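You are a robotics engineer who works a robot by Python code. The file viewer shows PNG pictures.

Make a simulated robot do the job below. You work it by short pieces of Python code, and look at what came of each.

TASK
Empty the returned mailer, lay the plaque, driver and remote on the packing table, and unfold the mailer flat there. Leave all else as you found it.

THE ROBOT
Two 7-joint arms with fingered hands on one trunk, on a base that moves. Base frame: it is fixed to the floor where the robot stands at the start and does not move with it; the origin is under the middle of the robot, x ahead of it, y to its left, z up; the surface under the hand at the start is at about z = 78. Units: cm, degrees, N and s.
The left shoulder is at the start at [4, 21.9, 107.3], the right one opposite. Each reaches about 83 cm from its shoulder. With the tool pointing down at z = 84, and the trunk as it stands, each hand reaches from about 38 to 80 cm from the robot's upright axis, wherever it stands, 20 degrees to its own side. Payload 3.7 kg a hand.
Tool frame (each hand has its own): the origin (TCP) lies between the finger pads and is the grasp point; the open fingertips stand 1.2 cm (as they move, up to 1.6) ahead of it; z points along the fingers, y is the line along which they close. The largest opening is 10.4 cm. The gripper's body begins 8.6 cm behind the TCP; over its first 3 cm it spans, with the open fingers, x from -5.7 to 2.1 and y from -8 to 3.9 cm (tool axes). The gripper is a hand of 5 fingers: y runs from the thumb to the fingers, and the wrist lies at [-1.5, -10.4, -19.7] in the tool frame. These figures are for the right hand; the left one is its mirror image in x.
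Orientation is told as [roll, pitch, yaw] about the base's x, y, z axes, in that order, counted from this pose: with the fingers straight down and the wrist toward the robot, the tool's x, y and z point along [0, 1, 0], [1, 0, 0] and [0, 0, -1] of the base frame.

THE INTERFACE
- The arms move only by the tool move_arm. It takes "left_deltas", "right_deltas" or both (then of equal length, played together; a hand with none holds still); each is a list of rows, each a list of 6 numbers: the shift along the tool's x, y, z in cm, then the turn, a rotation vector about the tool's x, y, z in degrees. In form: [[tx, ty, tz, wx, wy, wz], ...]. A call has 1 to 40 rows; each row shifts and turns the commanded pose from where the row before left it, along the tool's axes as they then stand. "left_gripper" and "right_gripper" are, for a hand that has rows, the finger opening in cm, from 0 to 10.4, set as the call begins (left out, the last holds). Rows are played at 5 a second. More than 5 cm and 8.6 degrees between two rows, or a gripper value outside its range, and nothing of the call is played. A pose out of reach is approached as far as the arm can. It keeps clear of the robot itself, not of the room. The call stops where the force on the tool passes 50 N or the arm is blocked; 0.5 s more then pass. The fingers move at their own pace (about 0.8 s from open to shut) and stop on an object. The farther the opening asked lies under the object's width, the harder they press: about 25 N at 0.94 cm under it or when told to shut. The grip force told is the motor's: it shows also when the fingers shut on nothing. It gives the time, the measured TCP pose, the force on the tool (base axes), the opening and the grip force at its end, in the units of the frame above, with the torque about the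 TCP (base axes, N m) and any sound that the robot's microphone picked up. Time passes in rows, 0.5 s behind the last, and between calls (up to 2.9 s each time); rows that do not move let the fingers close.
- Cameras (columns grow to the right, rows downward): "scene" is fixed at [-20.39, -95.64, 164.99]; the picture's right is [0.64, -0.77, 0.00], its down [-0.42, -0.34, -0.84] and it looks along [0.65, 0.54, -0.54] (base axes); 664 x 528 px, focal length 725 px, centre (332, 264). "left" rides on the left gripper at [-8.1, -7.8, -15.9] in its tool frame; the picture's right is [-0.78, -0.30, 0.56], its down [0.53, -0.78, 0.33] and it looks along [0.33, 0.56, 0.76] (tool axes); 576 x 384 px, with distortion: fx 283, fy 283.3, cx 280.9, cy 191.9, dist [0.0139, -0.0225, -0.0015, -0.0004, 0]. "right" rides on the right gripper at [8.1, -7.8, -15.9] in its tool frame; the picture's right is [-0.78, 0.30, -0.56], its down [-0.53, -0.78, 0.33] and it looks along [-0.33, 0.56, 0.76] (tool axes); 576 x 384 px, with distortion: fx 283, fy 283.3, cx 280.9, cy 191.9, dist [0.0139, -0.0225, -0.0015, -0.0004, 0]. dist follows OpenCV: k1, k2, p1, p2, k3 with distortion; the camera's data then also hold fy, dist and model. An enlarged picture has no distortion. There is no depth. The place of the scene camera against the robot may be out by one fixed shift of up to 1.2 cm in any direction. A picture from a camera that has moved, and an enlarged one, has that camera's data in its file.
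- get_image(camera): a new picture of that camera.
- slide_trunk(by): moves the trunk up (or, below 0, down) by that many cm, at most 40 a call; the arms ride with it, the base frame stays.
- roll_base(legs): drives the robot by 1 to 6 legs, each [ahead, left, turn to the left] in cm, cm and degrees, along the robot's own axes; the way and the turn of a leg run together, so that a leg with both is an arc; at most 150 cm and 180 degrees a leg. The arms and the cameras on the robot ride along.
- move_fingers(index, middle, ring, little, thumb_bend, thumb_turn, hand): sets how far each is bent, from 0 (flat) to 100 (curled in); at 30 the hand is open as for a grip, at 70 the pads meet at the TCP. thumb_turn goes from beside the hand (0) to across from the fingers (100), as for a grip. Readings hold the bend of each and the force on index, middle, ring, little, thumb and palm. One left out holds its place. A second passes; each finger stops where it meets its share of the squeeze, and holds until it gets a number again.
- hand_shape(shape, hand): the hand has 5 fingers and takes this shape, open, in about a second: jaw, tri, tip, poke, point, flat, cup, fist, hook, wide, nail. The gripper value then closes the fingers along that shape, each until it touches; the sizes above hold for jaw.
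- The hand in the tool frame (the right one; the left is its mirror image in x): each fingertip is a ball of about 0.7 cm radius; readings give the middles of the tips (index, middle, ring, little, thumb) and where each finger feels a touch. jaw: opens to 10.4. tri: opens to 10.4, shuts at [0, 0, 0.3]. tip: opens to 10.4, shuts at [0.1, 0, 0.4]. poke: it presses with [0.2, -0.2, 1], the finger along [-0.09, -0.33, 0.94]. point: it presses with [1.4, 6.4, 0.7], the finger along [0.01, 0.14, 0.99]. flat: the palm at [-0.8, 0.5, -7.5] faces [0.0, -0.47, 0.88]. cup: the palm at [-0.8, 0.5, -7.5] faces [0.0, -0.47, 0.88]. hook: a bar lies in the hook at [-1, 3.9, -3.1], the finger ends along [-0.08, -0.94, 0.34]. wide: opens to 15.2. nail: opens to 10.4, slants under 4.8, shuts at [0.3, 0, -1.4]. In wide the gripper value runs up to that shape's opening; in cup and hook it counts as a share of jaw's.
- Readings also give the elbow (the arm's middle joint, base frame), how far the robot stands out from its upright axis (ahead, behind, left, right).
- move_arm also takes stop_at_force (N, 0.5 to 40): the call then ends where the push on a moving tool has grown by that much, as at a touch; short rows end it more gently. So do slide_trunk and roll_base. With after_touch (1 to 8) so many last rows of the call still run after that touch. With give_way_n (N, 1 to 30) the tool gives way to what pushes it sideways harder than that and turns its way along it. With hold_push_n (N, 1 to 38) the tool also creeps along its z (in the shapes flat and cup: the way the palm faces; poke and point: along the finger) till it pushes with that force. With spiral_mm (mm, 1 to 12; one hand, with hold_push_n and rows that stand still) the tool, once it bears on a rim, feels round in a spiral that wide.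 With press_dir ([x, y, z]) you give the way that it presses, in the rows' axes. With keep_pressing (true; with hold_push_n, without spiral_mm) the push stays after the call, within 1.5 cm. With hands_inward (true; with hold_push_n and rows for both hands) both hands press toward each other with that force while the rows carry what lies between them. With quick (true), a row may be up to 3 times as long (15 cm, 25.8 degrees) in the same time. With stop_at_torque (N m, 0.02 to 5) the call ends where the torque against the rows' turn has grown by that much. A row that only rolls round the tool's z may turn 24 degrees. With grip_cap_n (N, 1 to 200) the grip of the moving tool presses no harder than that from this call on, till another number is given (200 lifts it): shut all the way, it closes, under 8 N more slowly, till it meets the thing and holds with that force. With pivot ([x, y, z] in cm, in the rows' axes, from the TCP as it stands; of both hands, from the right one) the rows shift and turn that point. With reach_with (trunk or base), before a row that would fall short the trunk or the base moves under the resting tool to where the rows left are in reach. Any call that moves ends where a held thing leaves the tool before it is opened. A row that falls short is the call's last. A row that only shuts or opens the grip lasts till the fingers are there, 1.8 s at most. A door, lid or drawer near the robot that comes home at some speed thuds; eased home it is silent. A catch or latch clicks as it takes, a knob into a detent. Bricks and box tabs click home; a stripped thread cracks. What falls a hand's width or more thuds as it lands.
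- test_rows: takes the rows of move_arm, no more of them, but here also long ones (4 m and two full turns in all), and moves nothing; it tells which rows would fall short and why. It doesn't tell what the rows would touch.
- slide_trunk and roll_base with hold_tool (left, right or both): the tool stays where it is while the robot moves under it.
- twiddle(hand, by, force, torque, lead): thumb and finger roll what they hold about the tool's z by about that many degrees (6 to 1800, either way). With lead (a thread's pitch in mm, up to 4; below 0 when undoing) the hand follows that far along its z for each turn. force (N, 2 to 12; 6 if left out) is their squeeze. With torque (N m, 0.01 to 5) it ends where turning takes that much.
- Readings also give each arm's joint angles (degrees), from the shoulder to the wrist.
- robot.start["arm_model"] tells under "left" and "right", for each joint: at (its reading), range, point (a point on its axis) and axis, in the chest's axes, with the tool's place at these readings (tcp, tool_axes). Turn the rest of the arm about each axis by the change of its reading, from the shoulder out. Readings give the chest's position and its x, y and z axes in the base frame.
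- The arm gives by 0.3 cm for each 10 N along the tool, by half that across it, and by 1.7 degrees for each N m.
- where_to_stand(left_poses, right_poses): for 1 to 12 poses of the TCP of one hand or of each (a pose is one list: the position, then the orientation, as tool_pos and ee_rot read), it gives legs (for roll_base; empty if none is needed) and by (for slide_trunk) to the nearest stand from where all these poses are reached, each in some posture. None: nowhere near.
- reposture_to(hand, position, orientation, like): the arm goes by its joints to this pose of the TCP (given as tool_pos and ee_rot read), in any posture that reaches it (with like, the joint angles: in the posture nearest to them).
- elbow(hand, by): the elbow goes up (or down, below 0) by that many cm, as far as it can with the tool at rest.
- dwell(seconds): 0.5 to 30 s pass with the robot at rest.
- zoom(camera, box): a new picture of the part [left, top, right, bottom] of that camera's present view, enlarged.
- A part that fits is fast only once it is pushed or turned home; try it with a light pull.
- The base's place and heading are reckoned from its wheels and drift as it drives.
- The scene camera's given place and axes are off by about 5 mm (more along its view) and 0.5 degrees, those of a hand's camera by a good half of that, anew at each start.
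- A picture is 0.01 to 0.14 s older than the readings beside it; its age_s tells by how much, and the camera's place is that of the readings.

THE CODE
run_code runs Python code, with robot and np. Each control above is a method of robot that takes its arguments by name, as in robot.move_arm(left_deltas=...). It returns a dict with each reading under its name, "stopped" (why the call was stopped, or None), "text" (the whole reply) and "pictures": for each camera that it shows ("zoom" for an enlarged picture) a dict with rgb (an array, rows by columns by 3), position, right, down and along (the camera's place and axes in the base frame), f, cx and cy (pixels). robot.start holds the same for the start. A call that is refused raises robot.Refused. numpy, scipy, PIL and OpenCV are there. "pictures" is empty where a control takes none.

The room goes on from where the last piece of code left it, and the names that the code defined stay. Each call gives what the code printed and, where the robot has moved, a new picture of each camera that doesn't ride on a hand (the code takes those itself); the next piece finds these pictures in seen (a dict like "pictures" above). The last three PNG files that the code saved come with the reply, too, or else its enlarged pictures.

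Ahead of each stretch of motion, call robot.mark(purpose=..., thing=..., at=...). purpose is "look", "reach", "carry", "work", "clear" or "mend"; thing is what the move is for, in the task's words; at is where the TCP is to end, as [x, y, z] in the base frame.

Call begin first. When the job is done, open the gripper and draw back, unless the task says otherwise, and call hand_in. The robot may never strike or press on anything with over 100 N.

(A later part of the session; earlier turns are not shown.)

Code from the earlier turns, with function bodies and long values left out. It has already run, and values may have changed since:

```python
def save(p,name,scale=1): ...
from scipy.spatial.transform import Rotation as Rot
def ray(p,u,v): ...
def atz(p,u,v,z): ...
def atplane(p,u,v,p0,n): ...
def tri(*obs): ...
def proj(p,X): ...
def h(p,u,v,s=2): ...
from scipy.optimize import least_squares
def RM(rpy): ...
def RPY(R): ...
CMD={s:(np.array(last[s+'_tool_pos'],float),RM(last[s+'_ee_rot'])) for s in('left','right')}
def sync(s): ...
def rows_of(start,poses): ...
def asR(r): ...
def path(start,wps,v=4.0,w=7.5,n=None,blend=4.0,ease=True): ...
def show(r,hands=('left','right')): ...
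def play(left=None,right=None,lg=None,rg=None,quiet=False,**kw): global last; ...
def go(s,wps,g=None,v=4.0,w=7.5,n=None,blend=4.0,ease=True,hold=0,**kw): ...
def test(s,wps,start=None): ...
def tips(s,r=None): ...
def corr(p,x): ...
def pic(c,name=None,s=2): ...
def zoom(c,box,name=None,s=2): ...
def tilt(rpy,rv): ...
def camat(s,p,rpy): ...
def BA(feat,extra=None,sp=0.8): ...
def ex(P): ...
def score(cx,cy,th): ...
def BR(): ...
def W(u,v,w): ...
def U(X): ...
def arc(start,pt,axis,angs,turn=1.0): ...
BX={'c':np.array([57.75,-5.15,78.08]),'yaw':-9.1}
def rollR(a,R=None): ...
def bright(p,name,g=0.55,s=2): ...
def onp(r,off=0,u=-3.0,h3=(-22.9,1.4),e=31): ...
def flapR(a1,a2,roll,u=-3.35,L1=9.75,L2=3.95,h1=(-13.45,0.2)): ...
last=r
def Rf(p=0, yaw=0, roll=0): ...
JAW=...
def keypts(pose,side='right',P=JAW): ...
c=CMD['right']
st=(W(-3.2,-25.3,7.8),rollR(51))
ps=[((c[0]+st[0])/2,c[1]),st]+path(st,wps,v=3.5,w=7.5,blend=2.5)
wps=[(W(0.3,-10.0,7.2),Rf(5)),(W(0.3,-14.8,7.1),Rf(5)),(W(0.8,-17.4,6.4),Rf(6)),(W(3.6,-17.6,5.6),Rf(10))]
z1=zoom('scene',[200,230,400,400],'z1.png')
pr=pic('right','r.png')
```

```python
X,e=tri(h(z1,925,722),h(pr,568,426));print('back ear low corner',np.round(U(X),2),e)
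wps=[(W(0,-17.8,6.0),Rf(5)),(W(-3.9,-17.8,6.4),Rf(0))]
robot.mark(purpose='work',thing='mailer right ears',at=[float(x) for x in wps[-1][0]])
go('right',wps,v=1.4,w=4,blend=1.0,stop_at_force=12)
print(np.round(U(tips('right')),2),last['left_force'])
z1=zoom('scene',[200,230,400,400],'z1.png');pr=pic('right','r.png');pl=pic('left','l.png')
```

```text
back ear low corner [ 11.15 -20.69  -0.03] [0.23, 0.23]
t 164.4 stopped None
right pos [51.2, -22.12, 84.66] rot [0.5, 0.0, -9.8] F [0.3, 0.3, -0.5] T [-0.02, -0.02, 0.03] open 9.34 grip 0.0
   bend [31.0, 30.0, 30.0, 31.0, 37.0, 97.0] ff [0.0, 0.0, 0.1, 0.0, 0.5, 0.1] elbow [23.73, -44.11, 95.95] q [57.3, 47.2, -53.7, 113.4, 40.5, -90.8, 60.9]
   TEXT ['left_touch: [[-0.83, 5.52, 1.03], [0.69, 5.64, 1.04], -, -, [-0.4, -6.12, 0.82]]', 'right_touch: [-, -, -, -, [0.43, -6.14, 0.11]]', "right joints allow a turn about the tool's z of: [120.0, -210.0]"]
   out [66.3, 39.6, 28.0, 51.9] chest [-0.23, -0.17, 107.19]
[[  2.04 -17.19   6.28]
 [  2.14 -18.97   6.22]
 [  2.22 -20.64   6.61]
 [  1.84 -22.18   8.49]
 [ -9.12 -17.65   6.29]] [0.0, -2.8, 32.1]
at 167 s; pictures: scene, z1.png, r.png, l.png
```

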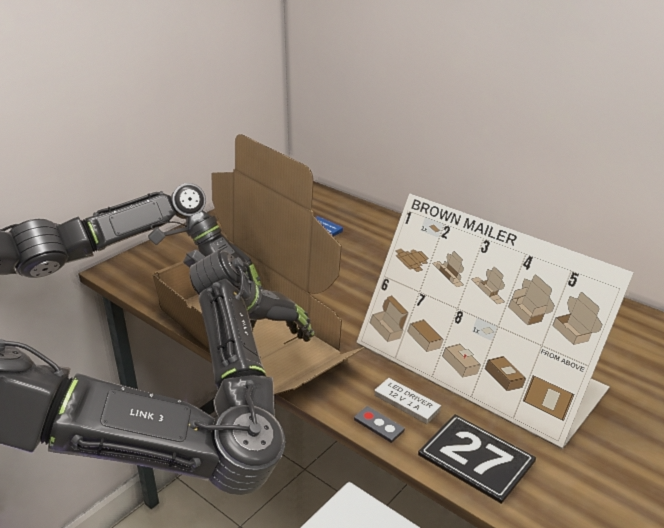

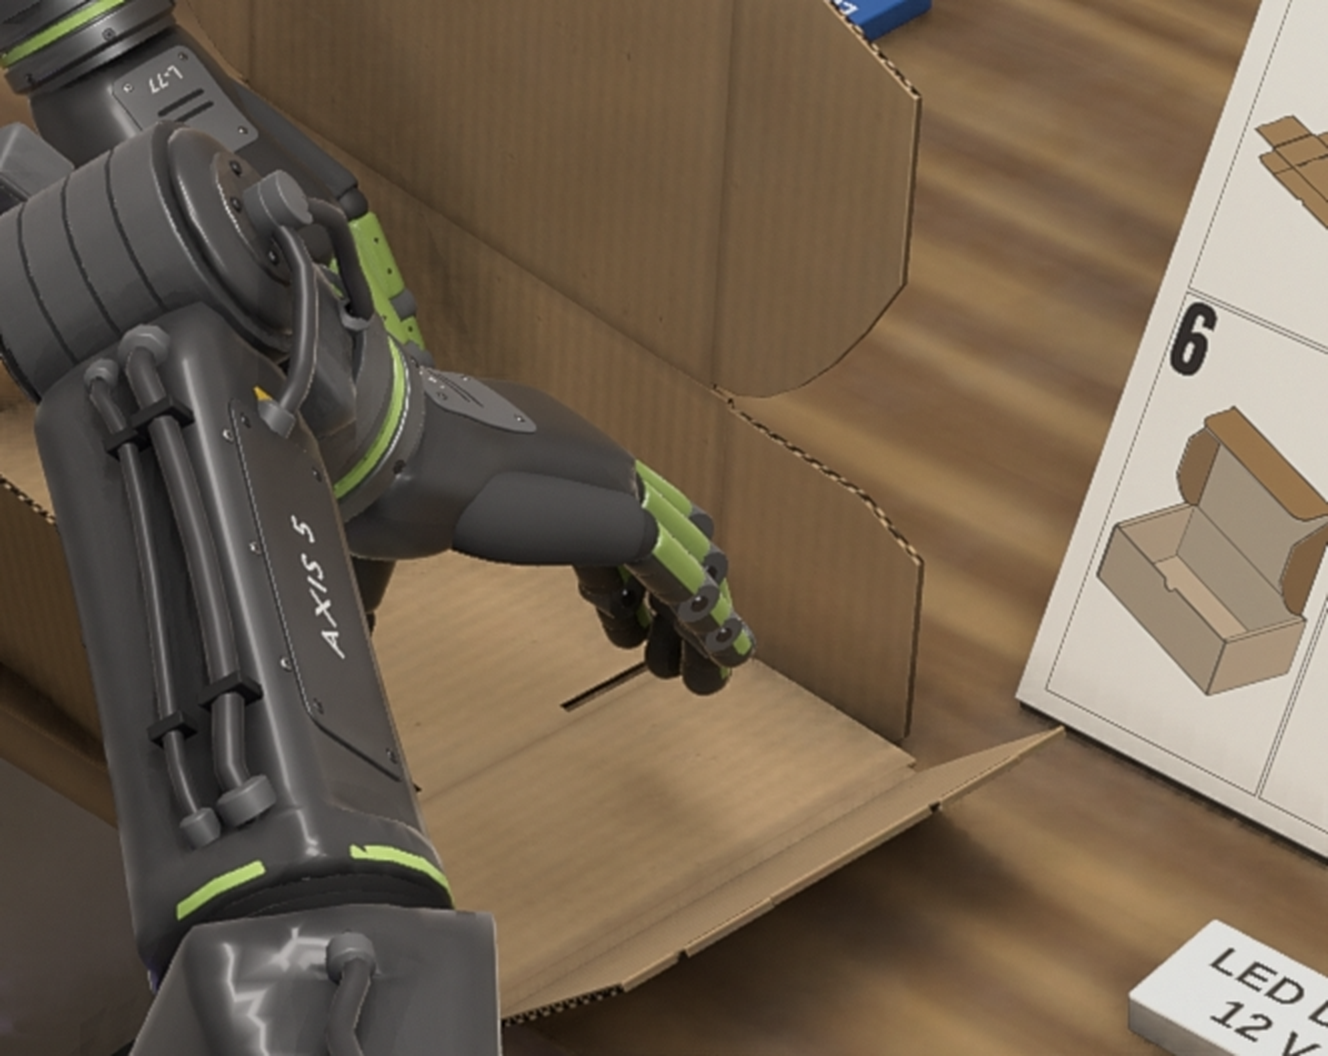

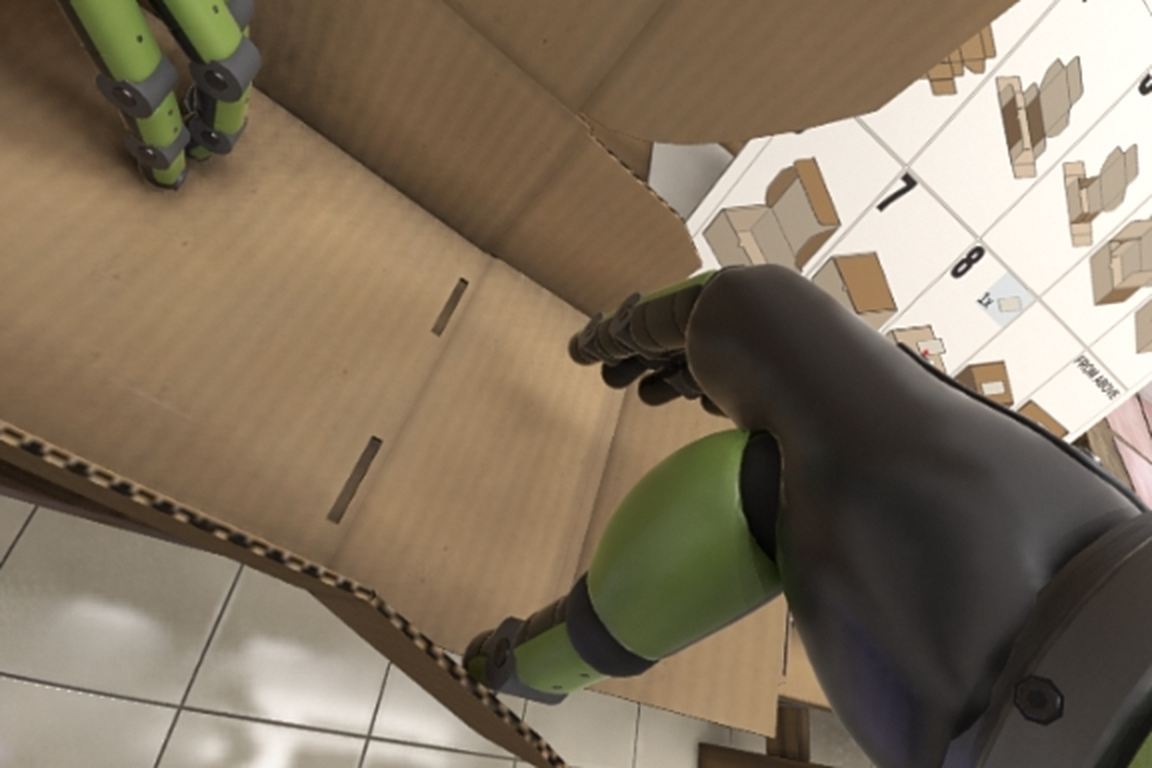

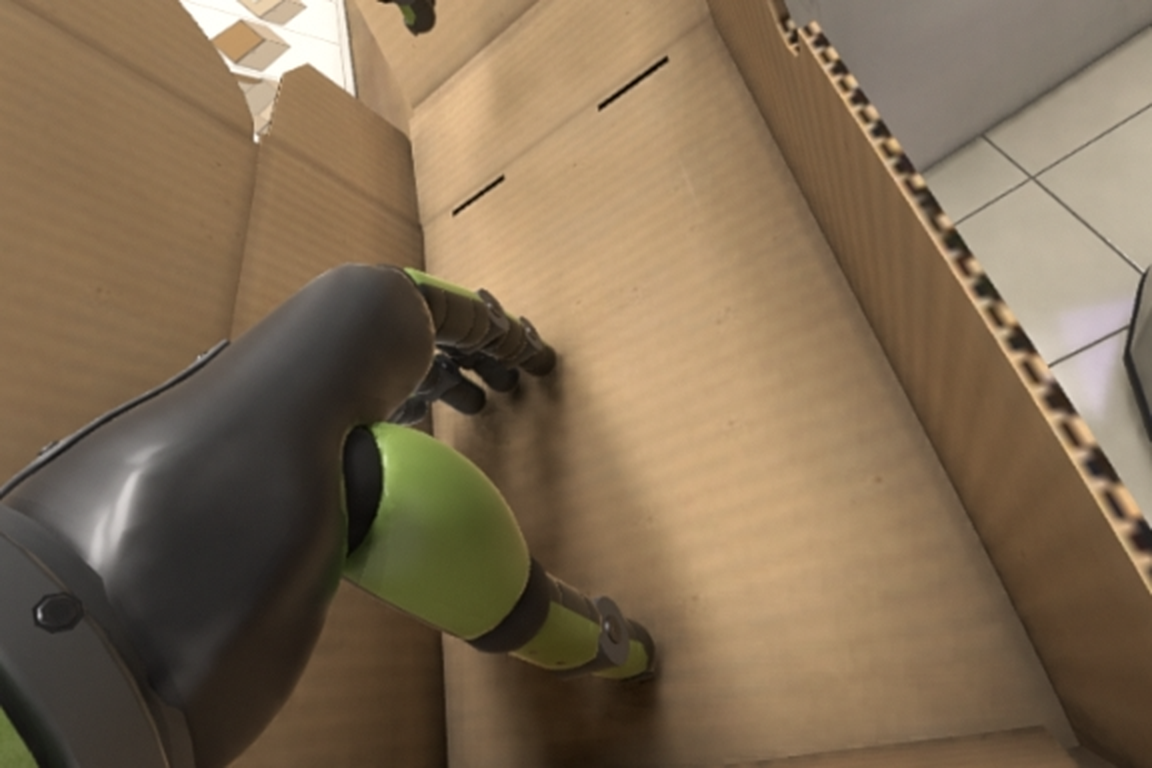

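```python
for nm,obs in {
 'back ear top tip':[h(z1,920,562),h(pr,696,252)],
 'back ear top tip L':[h(z1,920,562),h(pl,355,97)],
 'back ear top root':[h(z1,730,402),h(pr,588,128)],
 'back ear chamfer':[h(z1,862,490),h(pl,308,64)],
 'dust corner':[h(z1,918,95),h(pr,1020,0)],
}.items():
    X,e=tri(*obs);print(nm,np.round(U(X),2),e)
for uv in [(0,433),(200,520),(372,597),(470,680),(555,760)]:
    print(uv,np.round(U(atz(*h(pr,*uv),78.08+8.6)),2))
```

```text
back ear top tip [ 10.86 -20.73   6.48] [0.38, 0.38]
back ear top tip L [ 10.07 -20.74   5.29] [1.03, 1.03]
back ear top root [ 10.   -12.76   8.39] [0.18, 0.18]
back ear chamfer [  9.26 -19.37   8.11] [0.57, 0.57]
dust corner [ 11.4  -19.79  21.23] [0.49, 0.49]
(0, 433) [-9.25 -5.53  8.6 ]
(200, 520) [-9.16 -9.14  8.6 ]
(372, 597) [ -9.17 -12.98   8.6 ]
(470, 680) [ -9.93 -15.94   8.6 ]
(555, 760) [-10.81 -18.8    8.6 ]
at 167 s; pictures: none, as the robot has not moved
```

```python
am=robot.start['arm_model']
print(type(am['left']));print(am['left'])
print([k for k in last.keys()])
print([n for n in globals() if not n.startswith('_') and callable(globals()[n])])
```

```text
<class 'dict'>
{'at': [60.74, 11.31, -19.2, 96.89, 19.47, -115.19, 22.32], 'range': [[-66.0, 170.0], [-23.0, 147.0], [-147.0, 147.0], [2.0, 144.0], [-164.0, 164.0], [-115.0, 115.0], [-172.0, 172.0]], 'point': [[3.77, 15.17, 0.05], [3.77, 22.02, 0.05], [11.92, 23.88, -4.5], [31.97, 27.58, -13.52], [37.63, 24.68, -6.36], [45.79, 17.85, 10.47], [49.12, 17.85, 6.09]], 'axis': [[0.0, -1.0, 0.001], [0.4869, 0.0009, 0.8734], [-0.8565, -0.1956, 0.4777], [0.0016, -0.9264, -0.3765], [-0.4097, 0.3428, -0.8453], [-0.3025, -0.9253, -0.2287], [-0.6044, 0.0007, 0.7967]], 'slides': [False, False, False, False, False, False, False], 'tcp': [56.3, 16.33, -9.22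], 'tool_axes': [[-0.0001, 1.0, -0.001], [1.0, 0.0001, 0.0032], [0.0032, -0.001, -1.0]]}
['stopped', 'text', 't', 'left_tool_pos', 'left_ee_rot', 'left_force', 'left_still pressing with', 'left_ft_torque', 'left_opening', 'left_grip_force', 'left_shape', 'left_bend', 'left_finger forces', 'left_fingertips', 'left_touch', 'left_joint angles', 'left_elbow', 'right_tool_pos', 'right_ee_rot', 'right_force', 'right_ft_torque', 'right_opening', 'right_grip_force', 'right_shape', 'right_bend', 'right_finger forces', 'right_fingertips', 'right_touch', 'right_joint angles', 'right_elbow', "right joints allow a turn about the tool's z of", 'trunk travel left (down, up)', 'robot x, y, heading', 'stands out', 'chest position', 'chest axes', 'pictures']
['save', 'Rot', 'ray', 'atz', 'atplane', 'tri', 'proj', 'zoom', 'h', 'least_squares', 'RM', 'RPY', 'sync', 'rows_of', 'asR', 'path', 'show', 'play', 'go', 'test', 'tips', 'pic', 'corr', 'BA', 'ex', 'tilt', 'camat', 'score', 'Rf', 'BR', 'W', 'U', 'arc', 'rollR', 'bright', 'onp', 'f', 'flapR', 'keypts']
at 167 s; pictures: none, as the robot has not moved
```

```python
def FK(side,q,chest=None):
    m=am[side];pts=np.array(m['point'],float);ax=np.array(m['axis'],float);ax/=np.linalg.norm(ax,axis=1)[:,None]
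    Rr=np.eye(3);t=np.zeros(3);J=[]
    for i in range(7):
        J.append(Rr@pts[i]+t)
        Q=Rot.from_rotvec(ax[i]*(q[i]-m['at'][i]),degrees=True).as_matrix()
        t=t+Rr@(pts[i]-Q@pts[i]);Rr=Rr@Q
    c=np.array(last['chest position'] if chest is None else chest,float)
    return Rr@np.array(m['tcp'])+t+c,Rr@np.array(m['tool_axes']).T,np.array(J)+c
for s in('left','right'):
    p,R,J=FK(s,last[s+'_joint angles']);print(s,p.round(2),last[s+'_tool_pos'],RPY(R),last[s+'_ee_rot']);print(J.round(1),last[s+'_elbow'])
print(last['chest axes'],last['trunk travel left (down, up)'],last['robot x, y, heading'])
def IK(side,pose,q0,chest=None):
    rg=np.array(am[side]['range']);q0=np.clip(np.array(q0,float),rg[:,0]+1e-3,rg[:,1]-1e-3)
    def res(q):
        p,R,_=FK(side,q,chest)
        return np.r_[p-pose[0],Rot.from_matrix(R.T@pose[1]).as_rotvec(degrees=True)*0.3,(q-q0)*0.002]
    r=least_squares(res,q0,bounds=(rg[:,0],rg[:,1]))
    return r.x,np.linalg.norm(r.fun[:6])
def follow(side,poses,q=None,chest=None,pr=True,every=1):
    q=np.array(last[side+'_joint angles']) if q is None else q
    for i,P in enumerate(poses):
        q,e=IK(side,P,q,chest);_,_,J=FK(side,q,chest)
        if pr and (i%every==0 or i==len(poses)-1): print(i,'tcp',P[0].round(1),'err',round(e,2),'elbow',J[3].round(0),'wrist',J[5].round(1),'q',q.round(0))
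    return q
```

```text
left [59.88 -1.4  79.38] [60.14, -1.43, 79.24] [  0.89  -0.77 -88.82] [0.8, -0.6, -88.8]
[[  3.5  15.  107.2]
 [  3.5  21.8 107.2]
 [ 12.3  21.5 103.6]
 [ 33.5  19.6  96.8]
 [ 42.7  17.   96.4]
 [ 60.9   9.3  99. ]
 [ 61.    6.   94.6]] [33.97, 19.72, 96.55]
right [ 50.93 -22.    84.91] [51.2, -22.12, 84.66] [ 0.39 -0.06 -9.8 ] [0.5, 0.0, -9.8]
[[  3.5 -15.1 107.3]
 [  3.5 -22.  107.3]
 [  9.  -29.  103.8]
 [ 23.3 -44.2  96.1]
 [ 29.9 -37.6  98.4]
 [ 40.3 -21.8 104.6]
 [ 43.6 -22.4 100.2]] [23.73, -44.11, 95.95]
[[1.0, 0.0, 0.0015], [0.0, 1.0, 0.0019], [-0.0015, -0.0019, 1.0]] [-30.8, 16.3] [-0.41, -0.2, -0.1]
at 167 s; pictures: none, as the robot has not moved
```

```python
def rollL(a): return Rot.from_rotvec(-BR()[:,0]*a,degrees=True).as_matrix()@RM([0,0,BX['yaw']-90])
def rollR(a,R=None): return Rot.from_rotvec(BR()[:,0]*a,degrees=True).as_matrix()@(RM([0,0,BX['yaw']+90]) if R is None else R)
BX0=dict(BX)
def leftseq():
    return [(W(-0.8,13.05,7.9),rollL(a)) for a in(-18,0,18,35)]+[(W(-0.8,14.3,8.4),rollL(55)),(W(-0.8,17.5,7.6),rollL(55)),(W(-0.8,9,7),rollL(0)),(W(-2,17,14),rollL(42)),(W(-2,20,12),rollL(58)),(W(-2,22,6),rollL(20)),(W(-2,28,1),rollL(0))]
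for c,y,ch in [((56.8,-13.5),-4,(-0.2,-8.7,107.1)),((56.8,-13.5),-4,(4,-8.7,107.1)),((56.6,-13.0),-2,(2,-8.7,107.1))]:
    BX['c']=np.array([*c,78.08]);BX['yaw']=y
    print(c,y,ch);follow('left',leftseq(),chest=ch)
    follow('right',[(W(0,-5,8),Rf(0,a)) for a in(0,30,60,90)]+[(W(1,-4,1.2),rollR(0))],chest=ch,every=4)
BX.update(BX0);print(BX)
```

```text
(56.8, -13.5) -4 (-0.2, -8.7, 107.1)
0 tcp [56.9 -0.4 86. ] err 0.0 elbow [34. 16. 99.] wrist [ 58.7   3.3 108. ] q [  72.    8.  -44.   55.   65. -102.  -58.]
1 tcp [56.9 -0.4 86. ] err 0.0 elbow [33. 19. 96.] wrist [ 59.1   9.9 105.7] q [ 66.  12. -34.  56.  74. -98. -63.]
2 tcp [56.9 -0.4 86. ] err 0.0 elbow [32. 20. 94.] wrist [ 59.5  15.5 101.5] q [ 61.  13. -24.  54.  84. -95. -71.]
3 tcp [56.9 -0.4 86. ] err 0.0 elbow [31. 20. 92.] wrist [59.8 19.3 96.2] q [ 57.  13. -16.  47.  93. -95. -79.]
4 tcp [57.   0.8 86.5] err 0.0 elbow [31. 19. 92.] wrist [60.  22.8 89.2] q [  58.   11.   -7.   30.  103. -100.  -92.]
5 tcp [57.2  4.  85.7] err 0.0 elbow [32. 20. 96.] wrist [60.3 26.  88.5] q [  65.   13.   -8.   14.  102. -105. -100.]
6 tcp [56.6 -4.5 85.1] err 0.0 elbow [33. 16. 95.] wrist [ 58.9   5.8 104.8] q [ 65.   6. -32.  56.  69. -97. -62.]
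7 tcp [56.   3.6 92.1] err 0.0 elbow [31. 21. 93.] wrist [58.9 24.4 99.8] q [  58.   15.   -5.   50.   95. -103.  -74.]
8 tcp [56.2  6.6 90.1] err 0.0 elbow [31. 22. 93.] wrist [59.2 28.7 91.7] q [  59.   15.    1.   31.  102. -107.  -87.]
9 tcp [56.3  8.6 84.1] err 0.0 elbow [30. 23. 93.] wrist [59.  25.  99.1] q [  58.   19.  -14.   49.   82. -103.  -80.]
10 tcp [56.8 14.6 79.1] err 0.0 elbow [30. 25. 94.] wrist [59.  24.9 98.8] q [  60.   22.  -24.   49.   70. -102.  -84.]
0 tcp [ 56.5 -18.5  86.1] err 0.0 elbow [ 31. -43.  96.] wrist [ 45.9 -19.3 105.8] q [ 66.  26. -60.  96.  37. -92.  58.]
4 tcp [ 57.5 -17.6  79.3] err 0.0 elbow [ 32. -40.  95.] wrist [ 58.3 -28.1  99. ] q [ 64.  19. -50.  58.  85. -81. -59.]
(56.8, -13.5) -4 (4, -8.7, 107.1)
0 tcp [56.9 -0.4 86. ] err 0.0 elbow [37. 19. 96.] wrist [ 58.7   3.3 108. ] q [  66.   13.  -43.   71.   66. -105.  -49.]
1 tcp [56.9 -0.4 86. ] err 0.0 elbow [35. 21. 93.] wrist [ 59.1   9.9 105.7] q [  60.   16.  -33.   73.   76. -100.  -55.]
2 tcp [56.9 -0.4 86. ] err 0.0 elbow [33. 22. 90.] wrist [ 59.5  15.5 101.5] q [ 53.  17. -23.  71.  85. -96. -62.]
3 tcp [56.9 -0.4 86. ] err 0.0 elbow [32. 22. 88.] wrist [59.8 19.3 96.2] q [ 48.  16. -14.  65.  95. -94. -70.]
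4 tcp [57.   0.8 86.5] err 0.0 elbow [31. 20. 87.] wrist [60.  22.8 89.2] q [ 45.  13.  -5.  55. 106. -97. -81.]
5 tcp [57.2  4.  85.7] err 0.0 elbow [31. 22. 87.] wrist [60.3 26.  88.4] q [  46.   16.   -4.   49.  107. -101.  -84.]
6 tcp [56.6 -4.5 85.1] err 0.0 elbow [35. 18. 92.] wrist [ 58.9   5.8 104.8] q [  58.   10.  -31.   72.   69. -100.  -53.]
7 tcp [56.   3.6 92.1] err 0.0 elbow [32. 22. 88.] wrist [58.9 24.4 99.8] q [  48.   16.   -2.   68.   97. -102.  -65.]
8 tcp [56.2  6.6 90.1] err 0.0 elbow [31. 22. 87.] wrist [59.2 28.7 91.7] q [  46.   15.    6.   55.  105. -106.  -75.]
9 tcp [56.3  8.6 84.1] err 0.0 elbow [31. 24. 89.] wrist [59.  25.  99.1] q [  49.   21.  -10.   67.   84. -105.  -72.]
10 tcp [56.8 14.6 79.1] err 0.0 elbow [31. 27. 90.] wrist [59.  24.9 98.8] q [  50.   26.  -19.   67.   72. -105.  -76.]
0 tcp [ 56.5 -18.5  86.1] err 0.0 elbow [ 34. -44.  96.] wrist [ 45.9 -19.3 105.8] q [ 64.  28. -60. 106.  36. -97.  63.]
4 tcp [ 57.5 -17.6  79.3] err 0.0 elbow [ 34. -43.  93.] wrist [ 58.3 -28.1  99. ] q [ 59.  26. -51.  74.  85. -79. -51.]
(56.6, -13.0) -2 (2, -8.7, 107.1)
0 tcp [56.3  0.1 86. ] err 0.0 elbow [35. 19. 96.] wrist [ 57.9   3.8 108. ] q [  67.   12.  -43.   67.   66. -104.  -50.]
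1 tcp [56.3  0.1 86. ] err 0.0 elbow [34. 21. 94.] wrist [ 58.1  10.5 105.7] q [ 61.  16. -32.  69.  75. -99. -55.]
2 tcp [56.3  0.1 86. ] err 0.0 elbow [32. 22. 91.] wrist [ 58.3  16.  101.5] q [ 54.  17. -22.  68.  84. -95. -63.]
3 tcp [56.3  0.1 86. ] err 0.0 elbow [30. 21. 88.] wrist [58.4 19.9 96.2] q [ 49.  16. -14.  63.  94. -93. -71.]
4 tcp [56.3  1.3 86.5] err 0.0 elbow [29. 20. 87.] wrist [58.6 23.4 89.2] q [ 46.  13.  -4.  52. 105. -97. -82.]
5 tcp [56.4  4.5 85.7] err 0.0 elbow [30. 22. 88.] wrist [58.7 26.6 88.4] q [  48.   16.   -4.   46.  106. -100.  -85.]
6 tcp [56.1 -4.  85.1] err 0.0 elbow [34. 18. 93.] wrist [ 58.    6.4 104.8] q [ 59.   9. -30.  68.  68. -98. -54.]
7 tcp [55.2  4.1 92.1] err 0.0 elbow [30. 22. 89.] wrist [57.4 25.  99.8] q [  50.   16.   -2.   66.   96. -101.  -66.]
8 tcp [55.3  7.1 90.1] err 0.0 elbow [29. 22. 88.] wrist [57.6 29.3 91.7] q [  47.   15.    6.   53.  104. -105.  -77.]
9 tcp [55.4  9.1 84.1] err 0.0 elbow [30. 24. 89.] wrist [57.4 25.6 99.1] q [  50.   21.  -10.   65.   83. -104.  -72.]
10 tcp [55.6 15.1 79.1] err 0.0 elbow [29. 27. 90.] wrist [57.4 25.4 98.8] q [  51.   26.  -19.   65.   71. -104.  -76.]
0 tcp [ 56.4 -18.   86.1] err 0.0 elbow [ 33. -43.  96.] wrist [ 45.9 -19.1 105.8] q [ 65.  27. -60. 101.  37. -94.  60.]
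4 tcp [ 57.5 -17.   79.3] err 0.0 elbow [ 33. -41.  94.] wrist [ 58.6 -27.5  99. ] q [ 62.  22. -51.  65.  85. -81. -57.]
{'c': array([57.75, -5.15, 78.08]), 'yaw': -9.1}
at 167 s; pictures: none, as the robot has not moved
```

```python
print(U(CMD['left'][0]))
lw=[(W(1.5,4.0,6.5),RM([0,0,-92])),(W(0,7.0,12.2),rollL(-8)),(W(-0.8,12.3,12.6),rollL(-18)),(W(-0.8,12.6,11.0),rollL(-18))]
rw=[(W(-0.6,-17.0,6.8),Rf(0,5)),(W(-0.5,-11,7.5),Rf(0,45)),(W(0,-6,5.0),Rf(0,90))]
pl_=path(CMD['left'],lw,v=2.5,w=7.5,blend=2.0);pr_=path(CMD['right'],rw,v=3,w=7.5,blend=2.5)
print(len(pl_),len(pr_))
J9=JAW.copy();J9[:4,1]-=0.5;J9[4,1]+=0.5
for q in pr_:
    K=keypts(q,P=J9);print(np.round(U(q[0]),1),'u range tips',K[:5,0].min().round(1),K[:7,0].max().round(1),'vmax',K[:,1].max().round(1))
for q in pl_:
    K=keypts(q,'left',P=J9);print(np.round(U(q[0]),1),'thumb',K[4].round(1),'umax',K[:,0].max().round(1),'vmin',K[:,1].min().round(1))
test('left',pl_);test('right',pr_)
```

```text
[1.74 4.18 1.29]
10 15
[ -3.1 -17.6   6.5] u range tips -8.6 4.3 vmax -9.7
[ -1.3 -17.    6.7] u range tips -6.8 6.0 vmax -9.6
[ -0.6 -16.    6.9] u range tips -6.0 6.9 vmax -9.6
[ -0.6 -15.    7. ] u range tips -5.8 7.3 vmax -9.8
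[ -0.5 -13.9   7.2] u range tips -5.5 7.7 vmax -9.9
[ -0.5 -12.9   7.3] u range tips -5.2 7.9 vmax -8.1
[ -0.5 -11.8   7.4] u range tips -4.8 8.0 vmax -6.4
[ -0.5 -10.8   7.3] u range tips -4.2 8.0 vmax -4.8
[ -0.4 -10.    7. ] u range tips -3.6 7.9 vmax -3.5
[-0.3 -9.2  6.6] u range tips -3.0 7.6 vmax -2.3
[-0.2 -8.4  6.2] u range tips -2.3 7.3 vmax -1.3
[-0.2 -7.7  5.8] u range tips -1.6 6.8 vmax -0.3
[-0.1 -6.9  5.4] u range tips -0.8 6.3 vmax 0.6
[-0.  -6.2  5.1] u range tips -0.4 5.7 vmax 1.2
[ 0. -6.  5.] u range tips -0.6 5.5 vmax 1.4
[1.7 4.2 2. ] thumb [0.8 9.6 1.7] umax 8.2 vmin -3.2
[1.6 4.1 3.9] thumb [0.8 9.5 3.6] umax 8.0 vmin -3.3
[1.5 4.2 6.1] thumb [0.8 9.6 5.9] umax 7.7 vmin -3.3
[1.1 4.9 8.2] thumb [ 0.6 10.4  8.2] umax 7.1 vmin -2.8
[ 0.5  5.9 10.1] thumb [ 0.3 11.4 10.4] umax 6.4 vmin -1.9
[ 0.1  7.2 11.7] thumb [ 0.  12.7 12.3] umax 5.8 vmin -0.8
[-0.3  9.1 12.4] thumb [-0.3 14.5 13.3] umax 5.4 vmin 0.9
[-0.6 11.3 12.4] thumb [-0.6 16.6 13.7] umax 5.1 vmin 2.9
[-0.8 12.4 11.6] thumb [-0.8 17.7 13.1] umax 4.9 vmin 4.0
[-0.8 12.6 11. ] thumb [-0.8 17.9 12.5] umax 4.9 vmin 4.2
every row is in reach
left fingertips at the last pose, as now bent (base frame): [[57.6, 3.1, 84.9], [59.2, 2.5, 85.0], [60.8, 2.4, 85.2], [62.3, 1.7, 86.8], [59.7, 13.0, 88.2]]
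every row is in reach
right fingertips at the last pose, as now bent (base frame): [[57.6, -5.3, 83.2], [59.3, -5.4, 83.1], [60.9, -5.6, 83.5], [62.4, -6.2, 85.4], [56.1, -16.6, 83.2]]
at 170 s; pictures: scene
```

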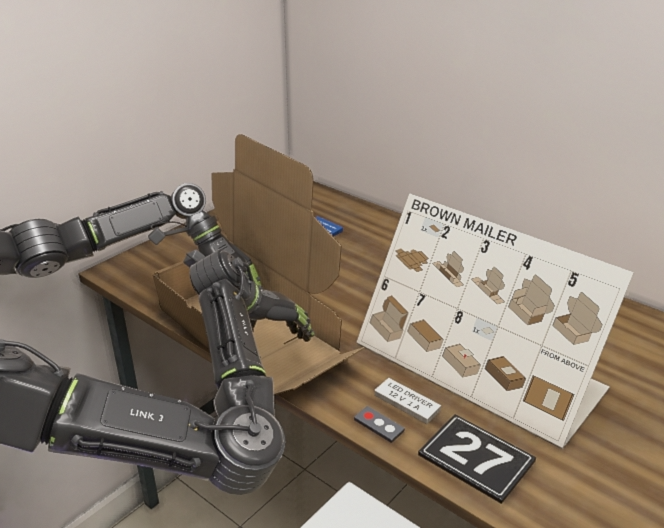

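```python
pl_=path(CMD['left'],lw,v=2.5,w=7.5,blend=2.0,n=14)
robot.mark(purpose='reach',thing='mailer left side wall',at=[float(x) for x in pl_[-1][0]])
play(left=pl_,right=pr_,rg=9)
print(np.round(U(tips('left')),2),np.round(U(tips('right')),2))
z1=zoom('scene',[130,200,380,410],'z1.png');pr=pic('right','r.png');pl=pic('left','l.png')
```

```text
t 174.8 stopped None
left pos [58.93, 7.71, 86.84] rot [-0.5, 18.0, -99.1] F [0.6, 0.7, -0.2] T [-0.02, -0.01, 0.02] open 9.22 grip 0.0
   bend [35.0, 35.0, 35.0, 36.0, 33.0, 98.0] ff [0.0, 0.1, 0.0, 0.1, 0.0, 0.0] elbow [35.48, 23.11, 101.24] q [76.9, 5.1, -46.3, 45.3, 67.4, -101.3, -66.0]
right pos [57.26, -11.09, 83.42] rot [0.5, -0.6, 80.2] F [1.2, -0.1, 0.9] T [-0.01, 0.05, 0.02] open 9.07 grip 0.0
   bend [36.0, 35.0, 35.0, 36.0, 34.0, 98.0] ff [0.1, 0.1, 0.0, 0.1, 0.1, 0.1] elbow [31.19, -34.95, 97.06] q [67.4, 27.0, -53.7, 67.9, 89.3, -79.4, -48.4]
   TEXT ["left joints allow a turn about the tool's z of: [10.0, -130.0]", "right joints allow a turn about the tool's z of: [200.0, -50.0]"]
   out [66.4, 39.4, 31.1, 42.9] chest [0.25, -0.0, 107.16]
[[-1.4   8.09  6.75]
 [ 0.26  8.08  6.82]
 [ 1.82  7.9   7.12]
 [ 3.44  7.42  8.81]
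 [-0.82 18.04 10.13]] [[ -0.07  -0.72   4.98]
 [  1.59  -0.62   4.99]
 [  3.35  -0.76   5.34]
 [  4.73  -0.83   7.12]
 [  0.42 -11.22   4.94]]
at 175 s; pictures: scene, z1.png, r.png, l.png
```

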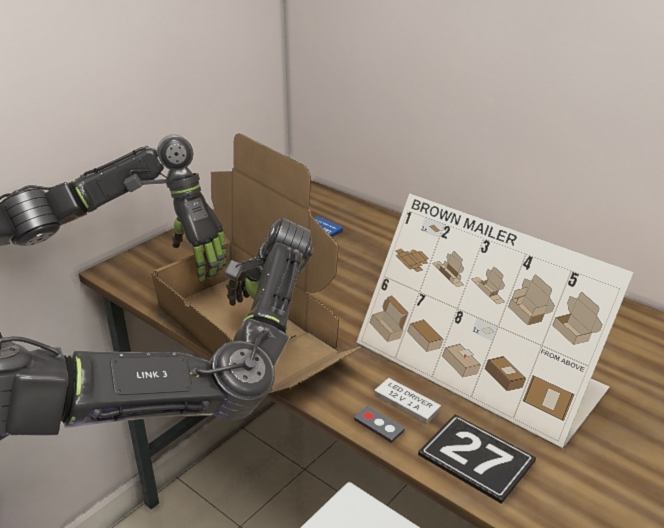

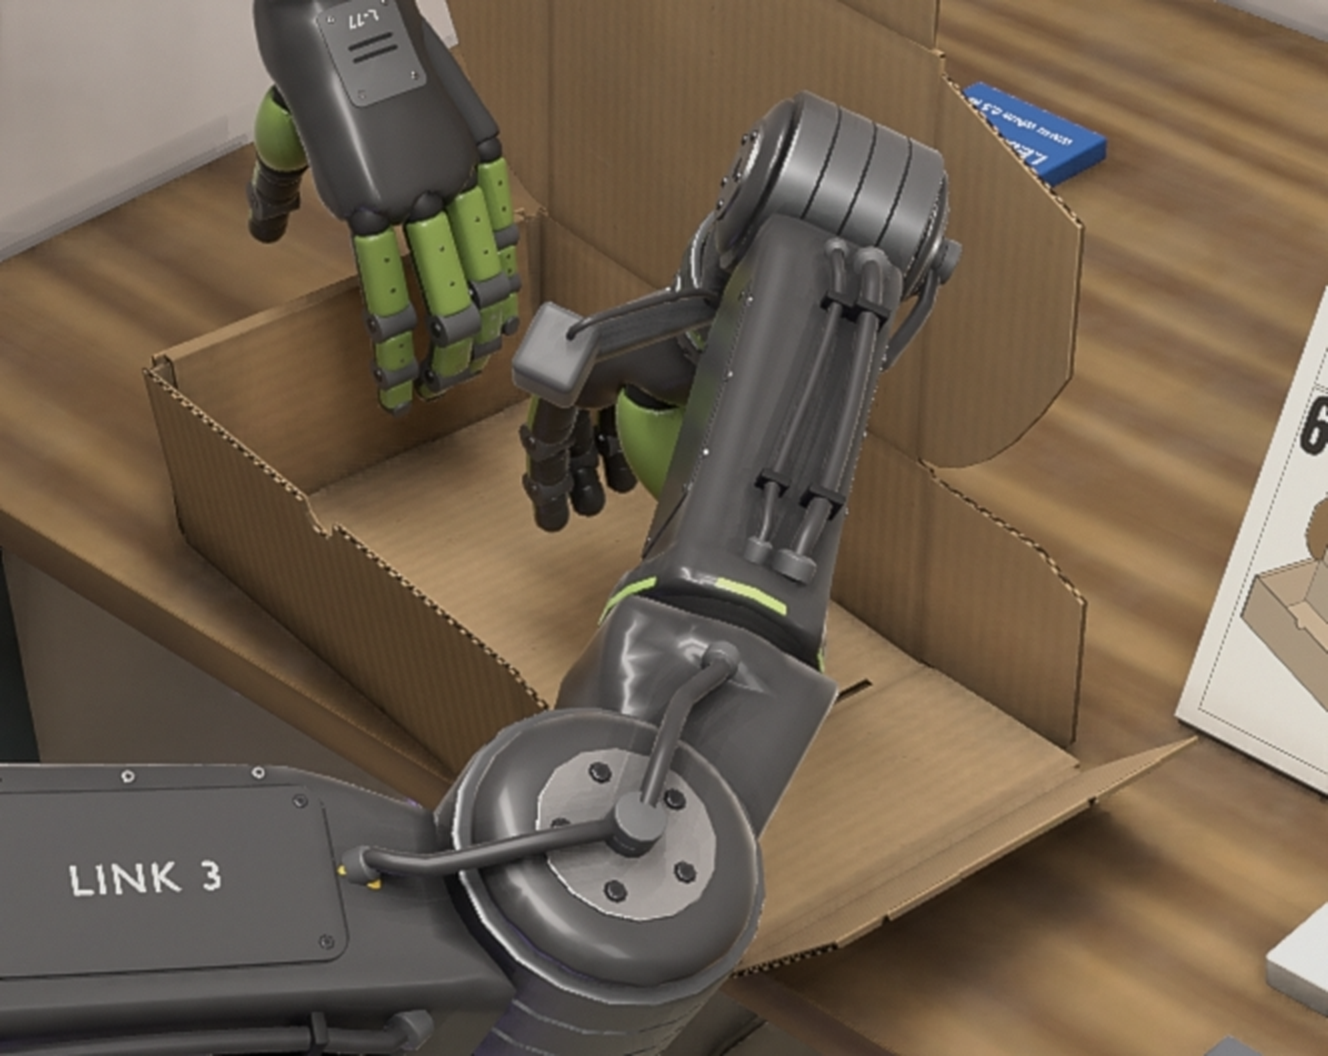

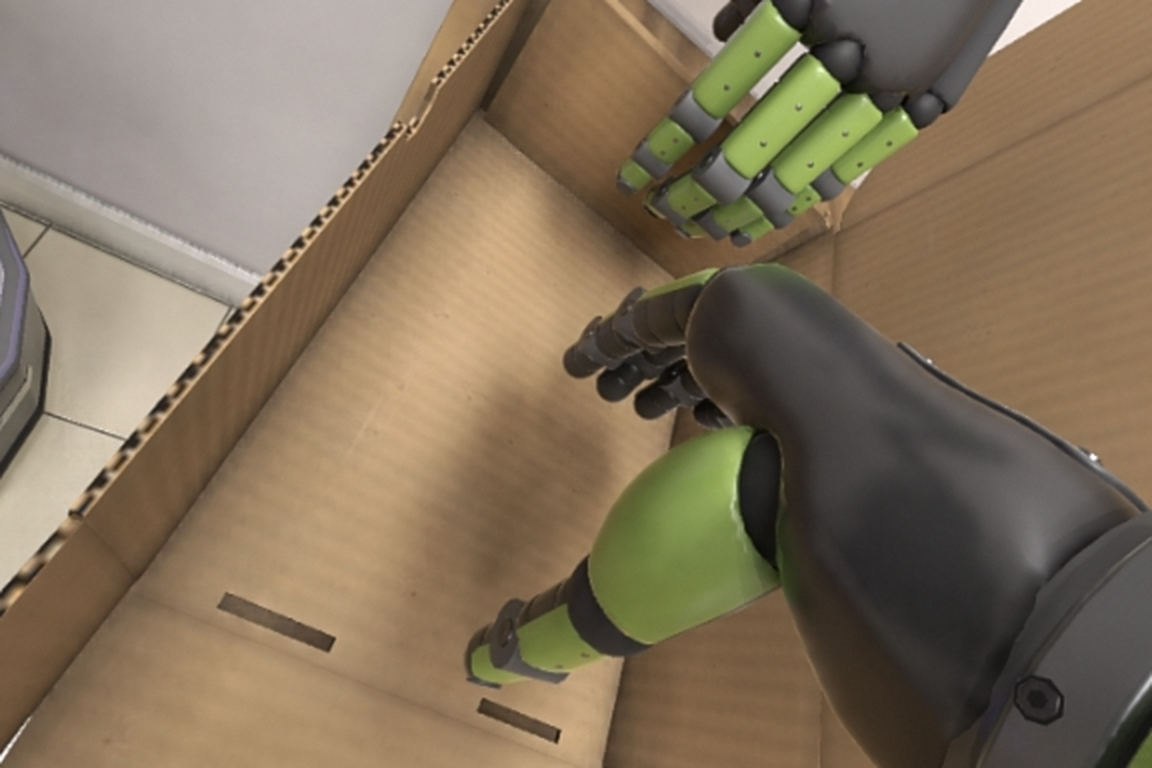

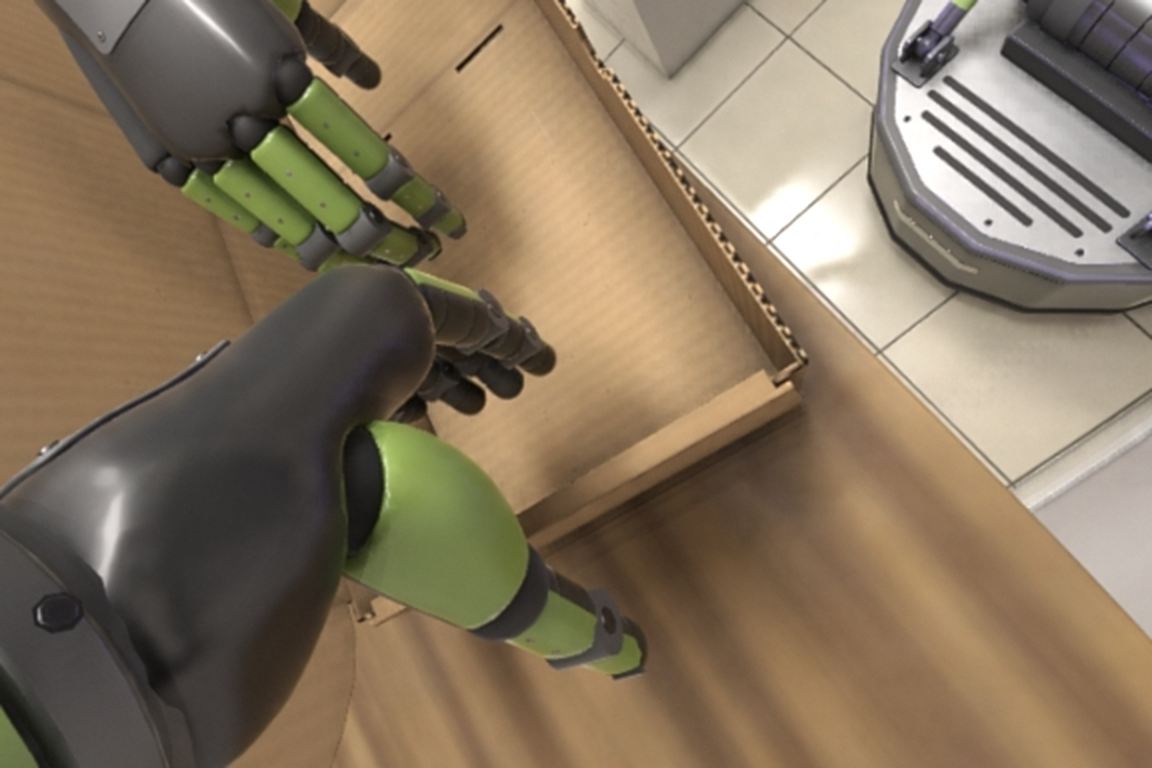

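```python
sync('left')
zl=zoom('left',[160,150,420,330],'zl.png')
zs=zoom('scene',[145,230,265,320],'zs.png')
def overlay(p,name,s=2):
    from PIL import Image,ImageDraw
    im=Image.fromarray(p['rgb']).resize((p['rgb'].shape[1]*s,p['rgb'].shape[0]*s),Image.LANCZOS);d=ImageDraw.Draw(im)
    def ln(a,b,c):
        P=np.array([W(*(np.array(a)+(np.array(b,float)-a)*t)) for t in np.linspace(0,1,12)])
        if ((P-np.array(p['position']))@p['along']).min()<2: return
        q=(proj(p,P)+0.5)*s;d.line([tuple(x) for x in q],fill=c,width=1)
    for a,b,c in OV: ln(a,b,c)
    im.save(name)
OV=[((-8.8,-13.4,.29),(-8.8,13.4,.29),'red'),((8.8,-13.4,.29),(8.8,13.4,.29),'red'),((-8.8,-13.4,.29),(8.8,-13.4,.29),'red'),
    ((-8.5,12.5,.29),(8.5,12.5,.29),'cyan'),((-8.5,12.5,8.75),(8.5,12.5,8.75),'cyan'),((-8.7,13.6,8.75),(8.7,13.6,8.75),'blue')]
overlay(pr,'o.png')
```

```text
at 175 s; pictures: zl.png, zs.png, o.png
```

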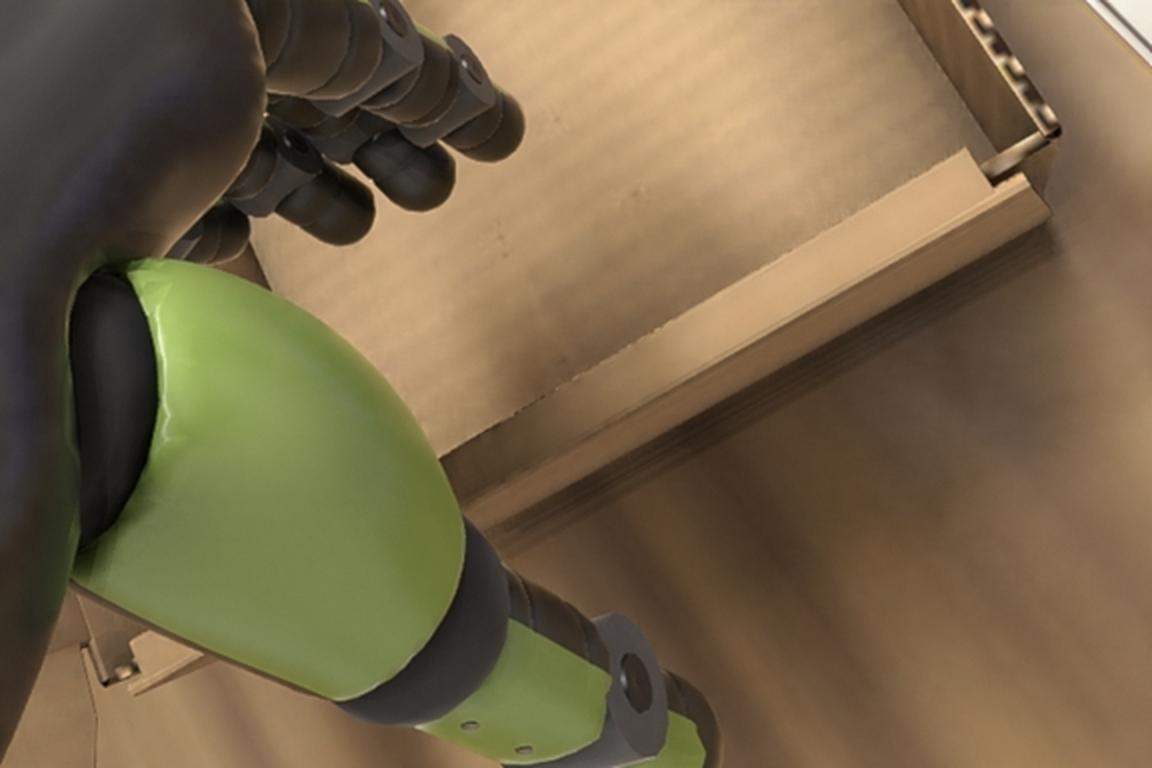

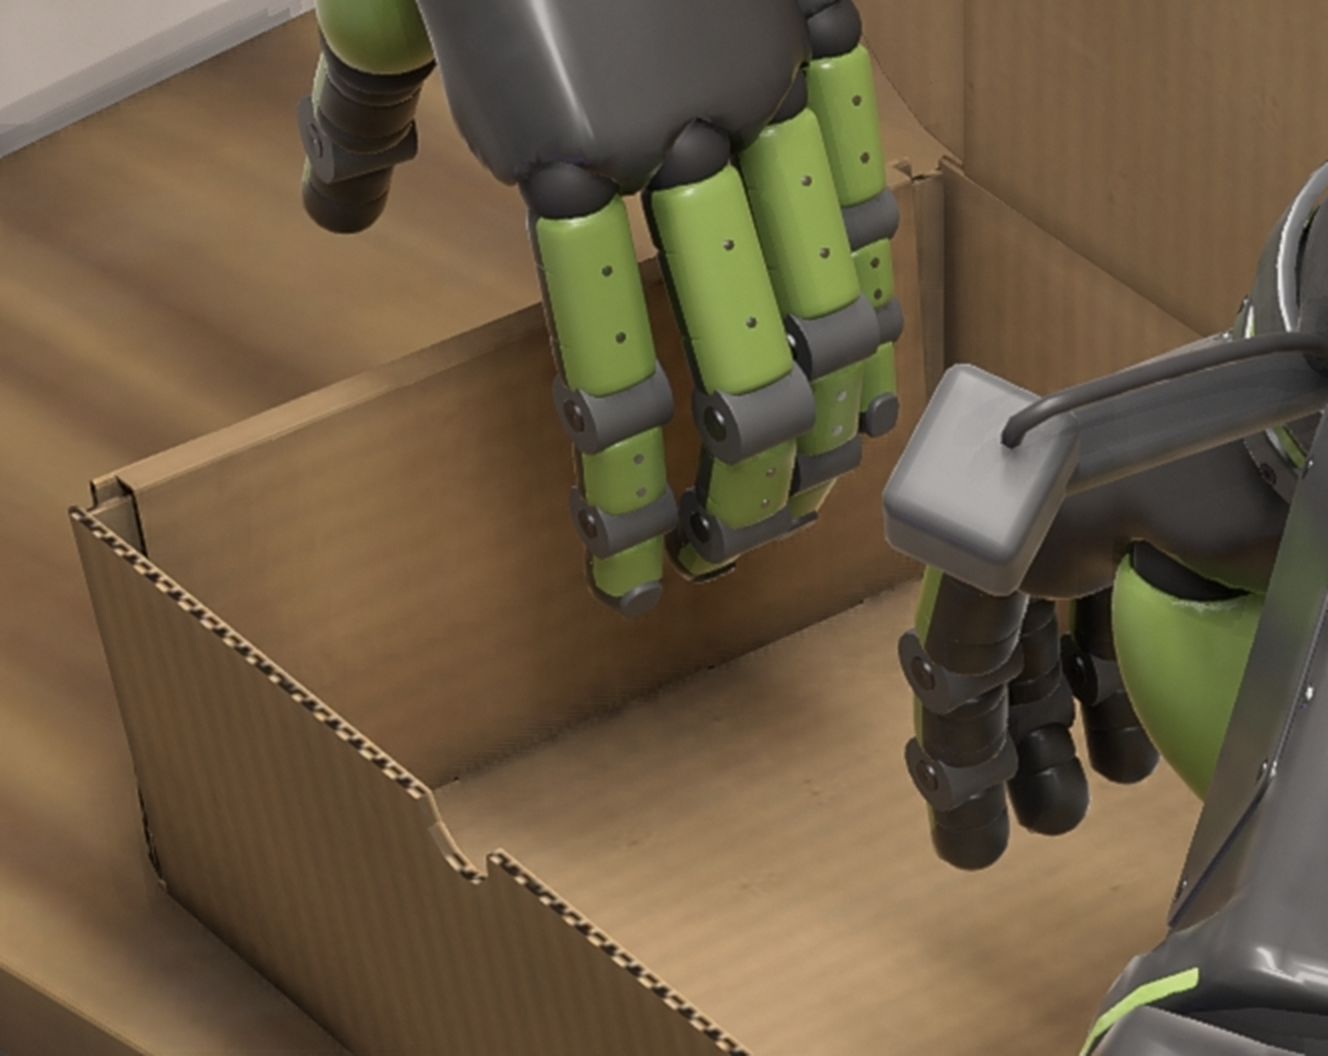

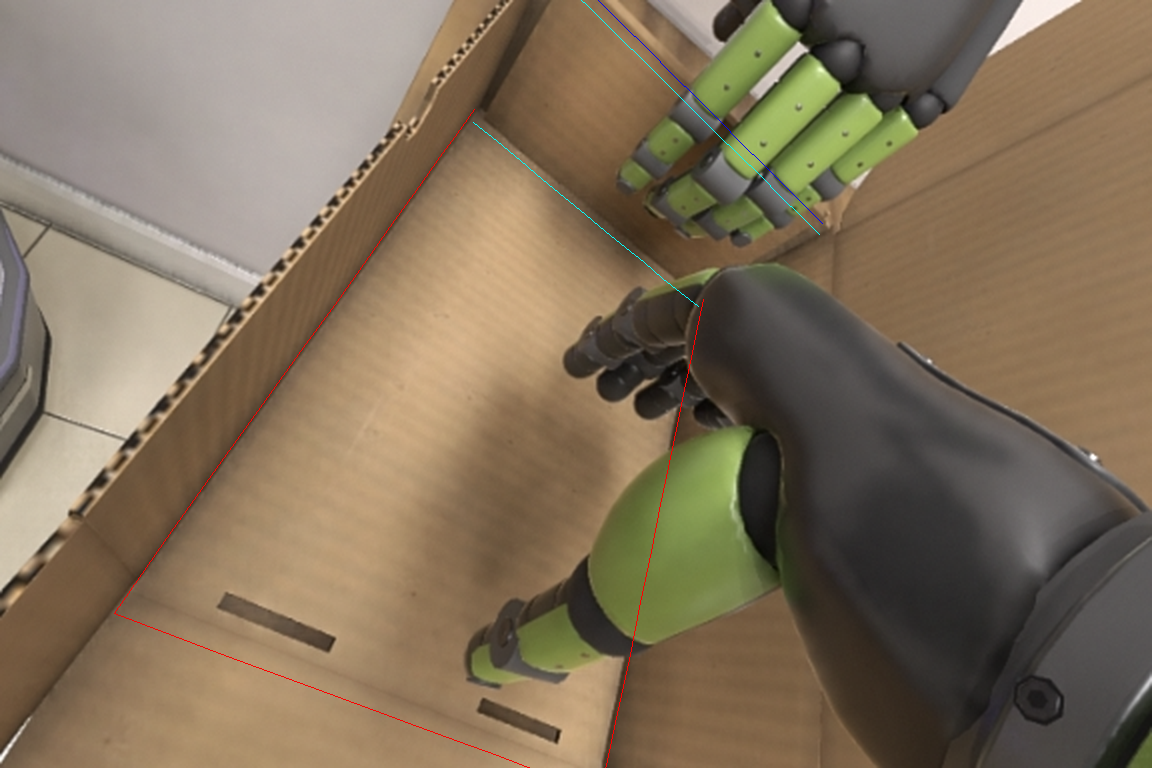

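```python
for nm,obs in {
 'bridge front inner':[h(zl,966,148),h(zs,133,488)],
 'outer top front':[h(zl,1020,172),h(zs,93,482)],
 'front wall top left':[h(zl,1055,130),h(zs,73,512)],
 'back outer top':[h(zl,131,690),h(zs,903,160)],
 'notch':[h(pr,412,122),h(zs,482,880)],
}.items():
    X,e=tri(*obs);print(nm,np.round(U(X),2),e)
for uv in[(966,148),(445,455),(132,640)]: print('inner top edge',np.round(U(atz(*h(zl,*uv),78.08+8.8)),2))
for uv in[(1020,172),(470,515),(131,690)]: print('outer top edge',np.round(U(atz(*h(zl,*uv),78.08+8.8)),2))
for uv in[(1050,214),(485,530)]: print('outer foot',np.round(U(atz(*h(zl,*uv),78.1)),2))
for uv in[(486,117),(670,275),(130,583),(600,765),(400,690),(227,593),(336,637),(483,699),(560,730)]: print('R floor',uv,np.round(U(atz(*h(pr,*uv),78.37)),2))
for uv in[(458,780),(920,580)]: print('S floor',uv,np.round(U(atz(*h(zs,*uv),78.37)),2))
```

```text
bridge front inner [-8.4  13.04  8.93] [0.1, 0.1]
outer top front [-8.83 13.7   8.93] [0.11, 0.11]
front wall top left [-9.47 13.41  8.68] [0.08, 0.08]
back outer top [ 8.76 13.66  9.01] [0.16, 0.16]
notch [-9.52  0.25  8.03] [0.43, 0.43]
inner top edge [-8.31 12.98  8.8 ]
inner top edge [ 1.16 12.91  8.8 ]
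inner top edge [ 8.76 12.86  8.8 ]
outer top edge [-8.72 13.64  8.8 ]
outer top edge [ 1.21 13.95  8.8 ]
outer top edge [ 9.2  13.63  8.8 ]
outer foot [-8.67 13.75  0.02]
outer foot [ 6.07 13.68  0.02]
R floor (486, 117) [-8.08 13.51  0.29]
R floor (670, 275) [ 5.9  13.16  0.29]
R floor (130, 583) [ -8.89 -12.6    0.29]
R floor (600, 765) [  8.5  -12.55   0.29]
R floor (400, 690) [ -0.24 -12.62   0.29]
R floor (227, 593) [ -6.53 -11.91   0.29]
R floor (336, 637) [ -2.95 -11.89   0.29]
R floor (483, 699) [  2.8  -11.96   0.29]
R floor (560, 730) [  6.31 -11.96   0.29]
S floor (458, 780) [-3.08 12.54  0.29]
S floor (920, 580) [ 7.44 12.47  0.29]
at 175 s; pictures: none, as the robot has not moved
```

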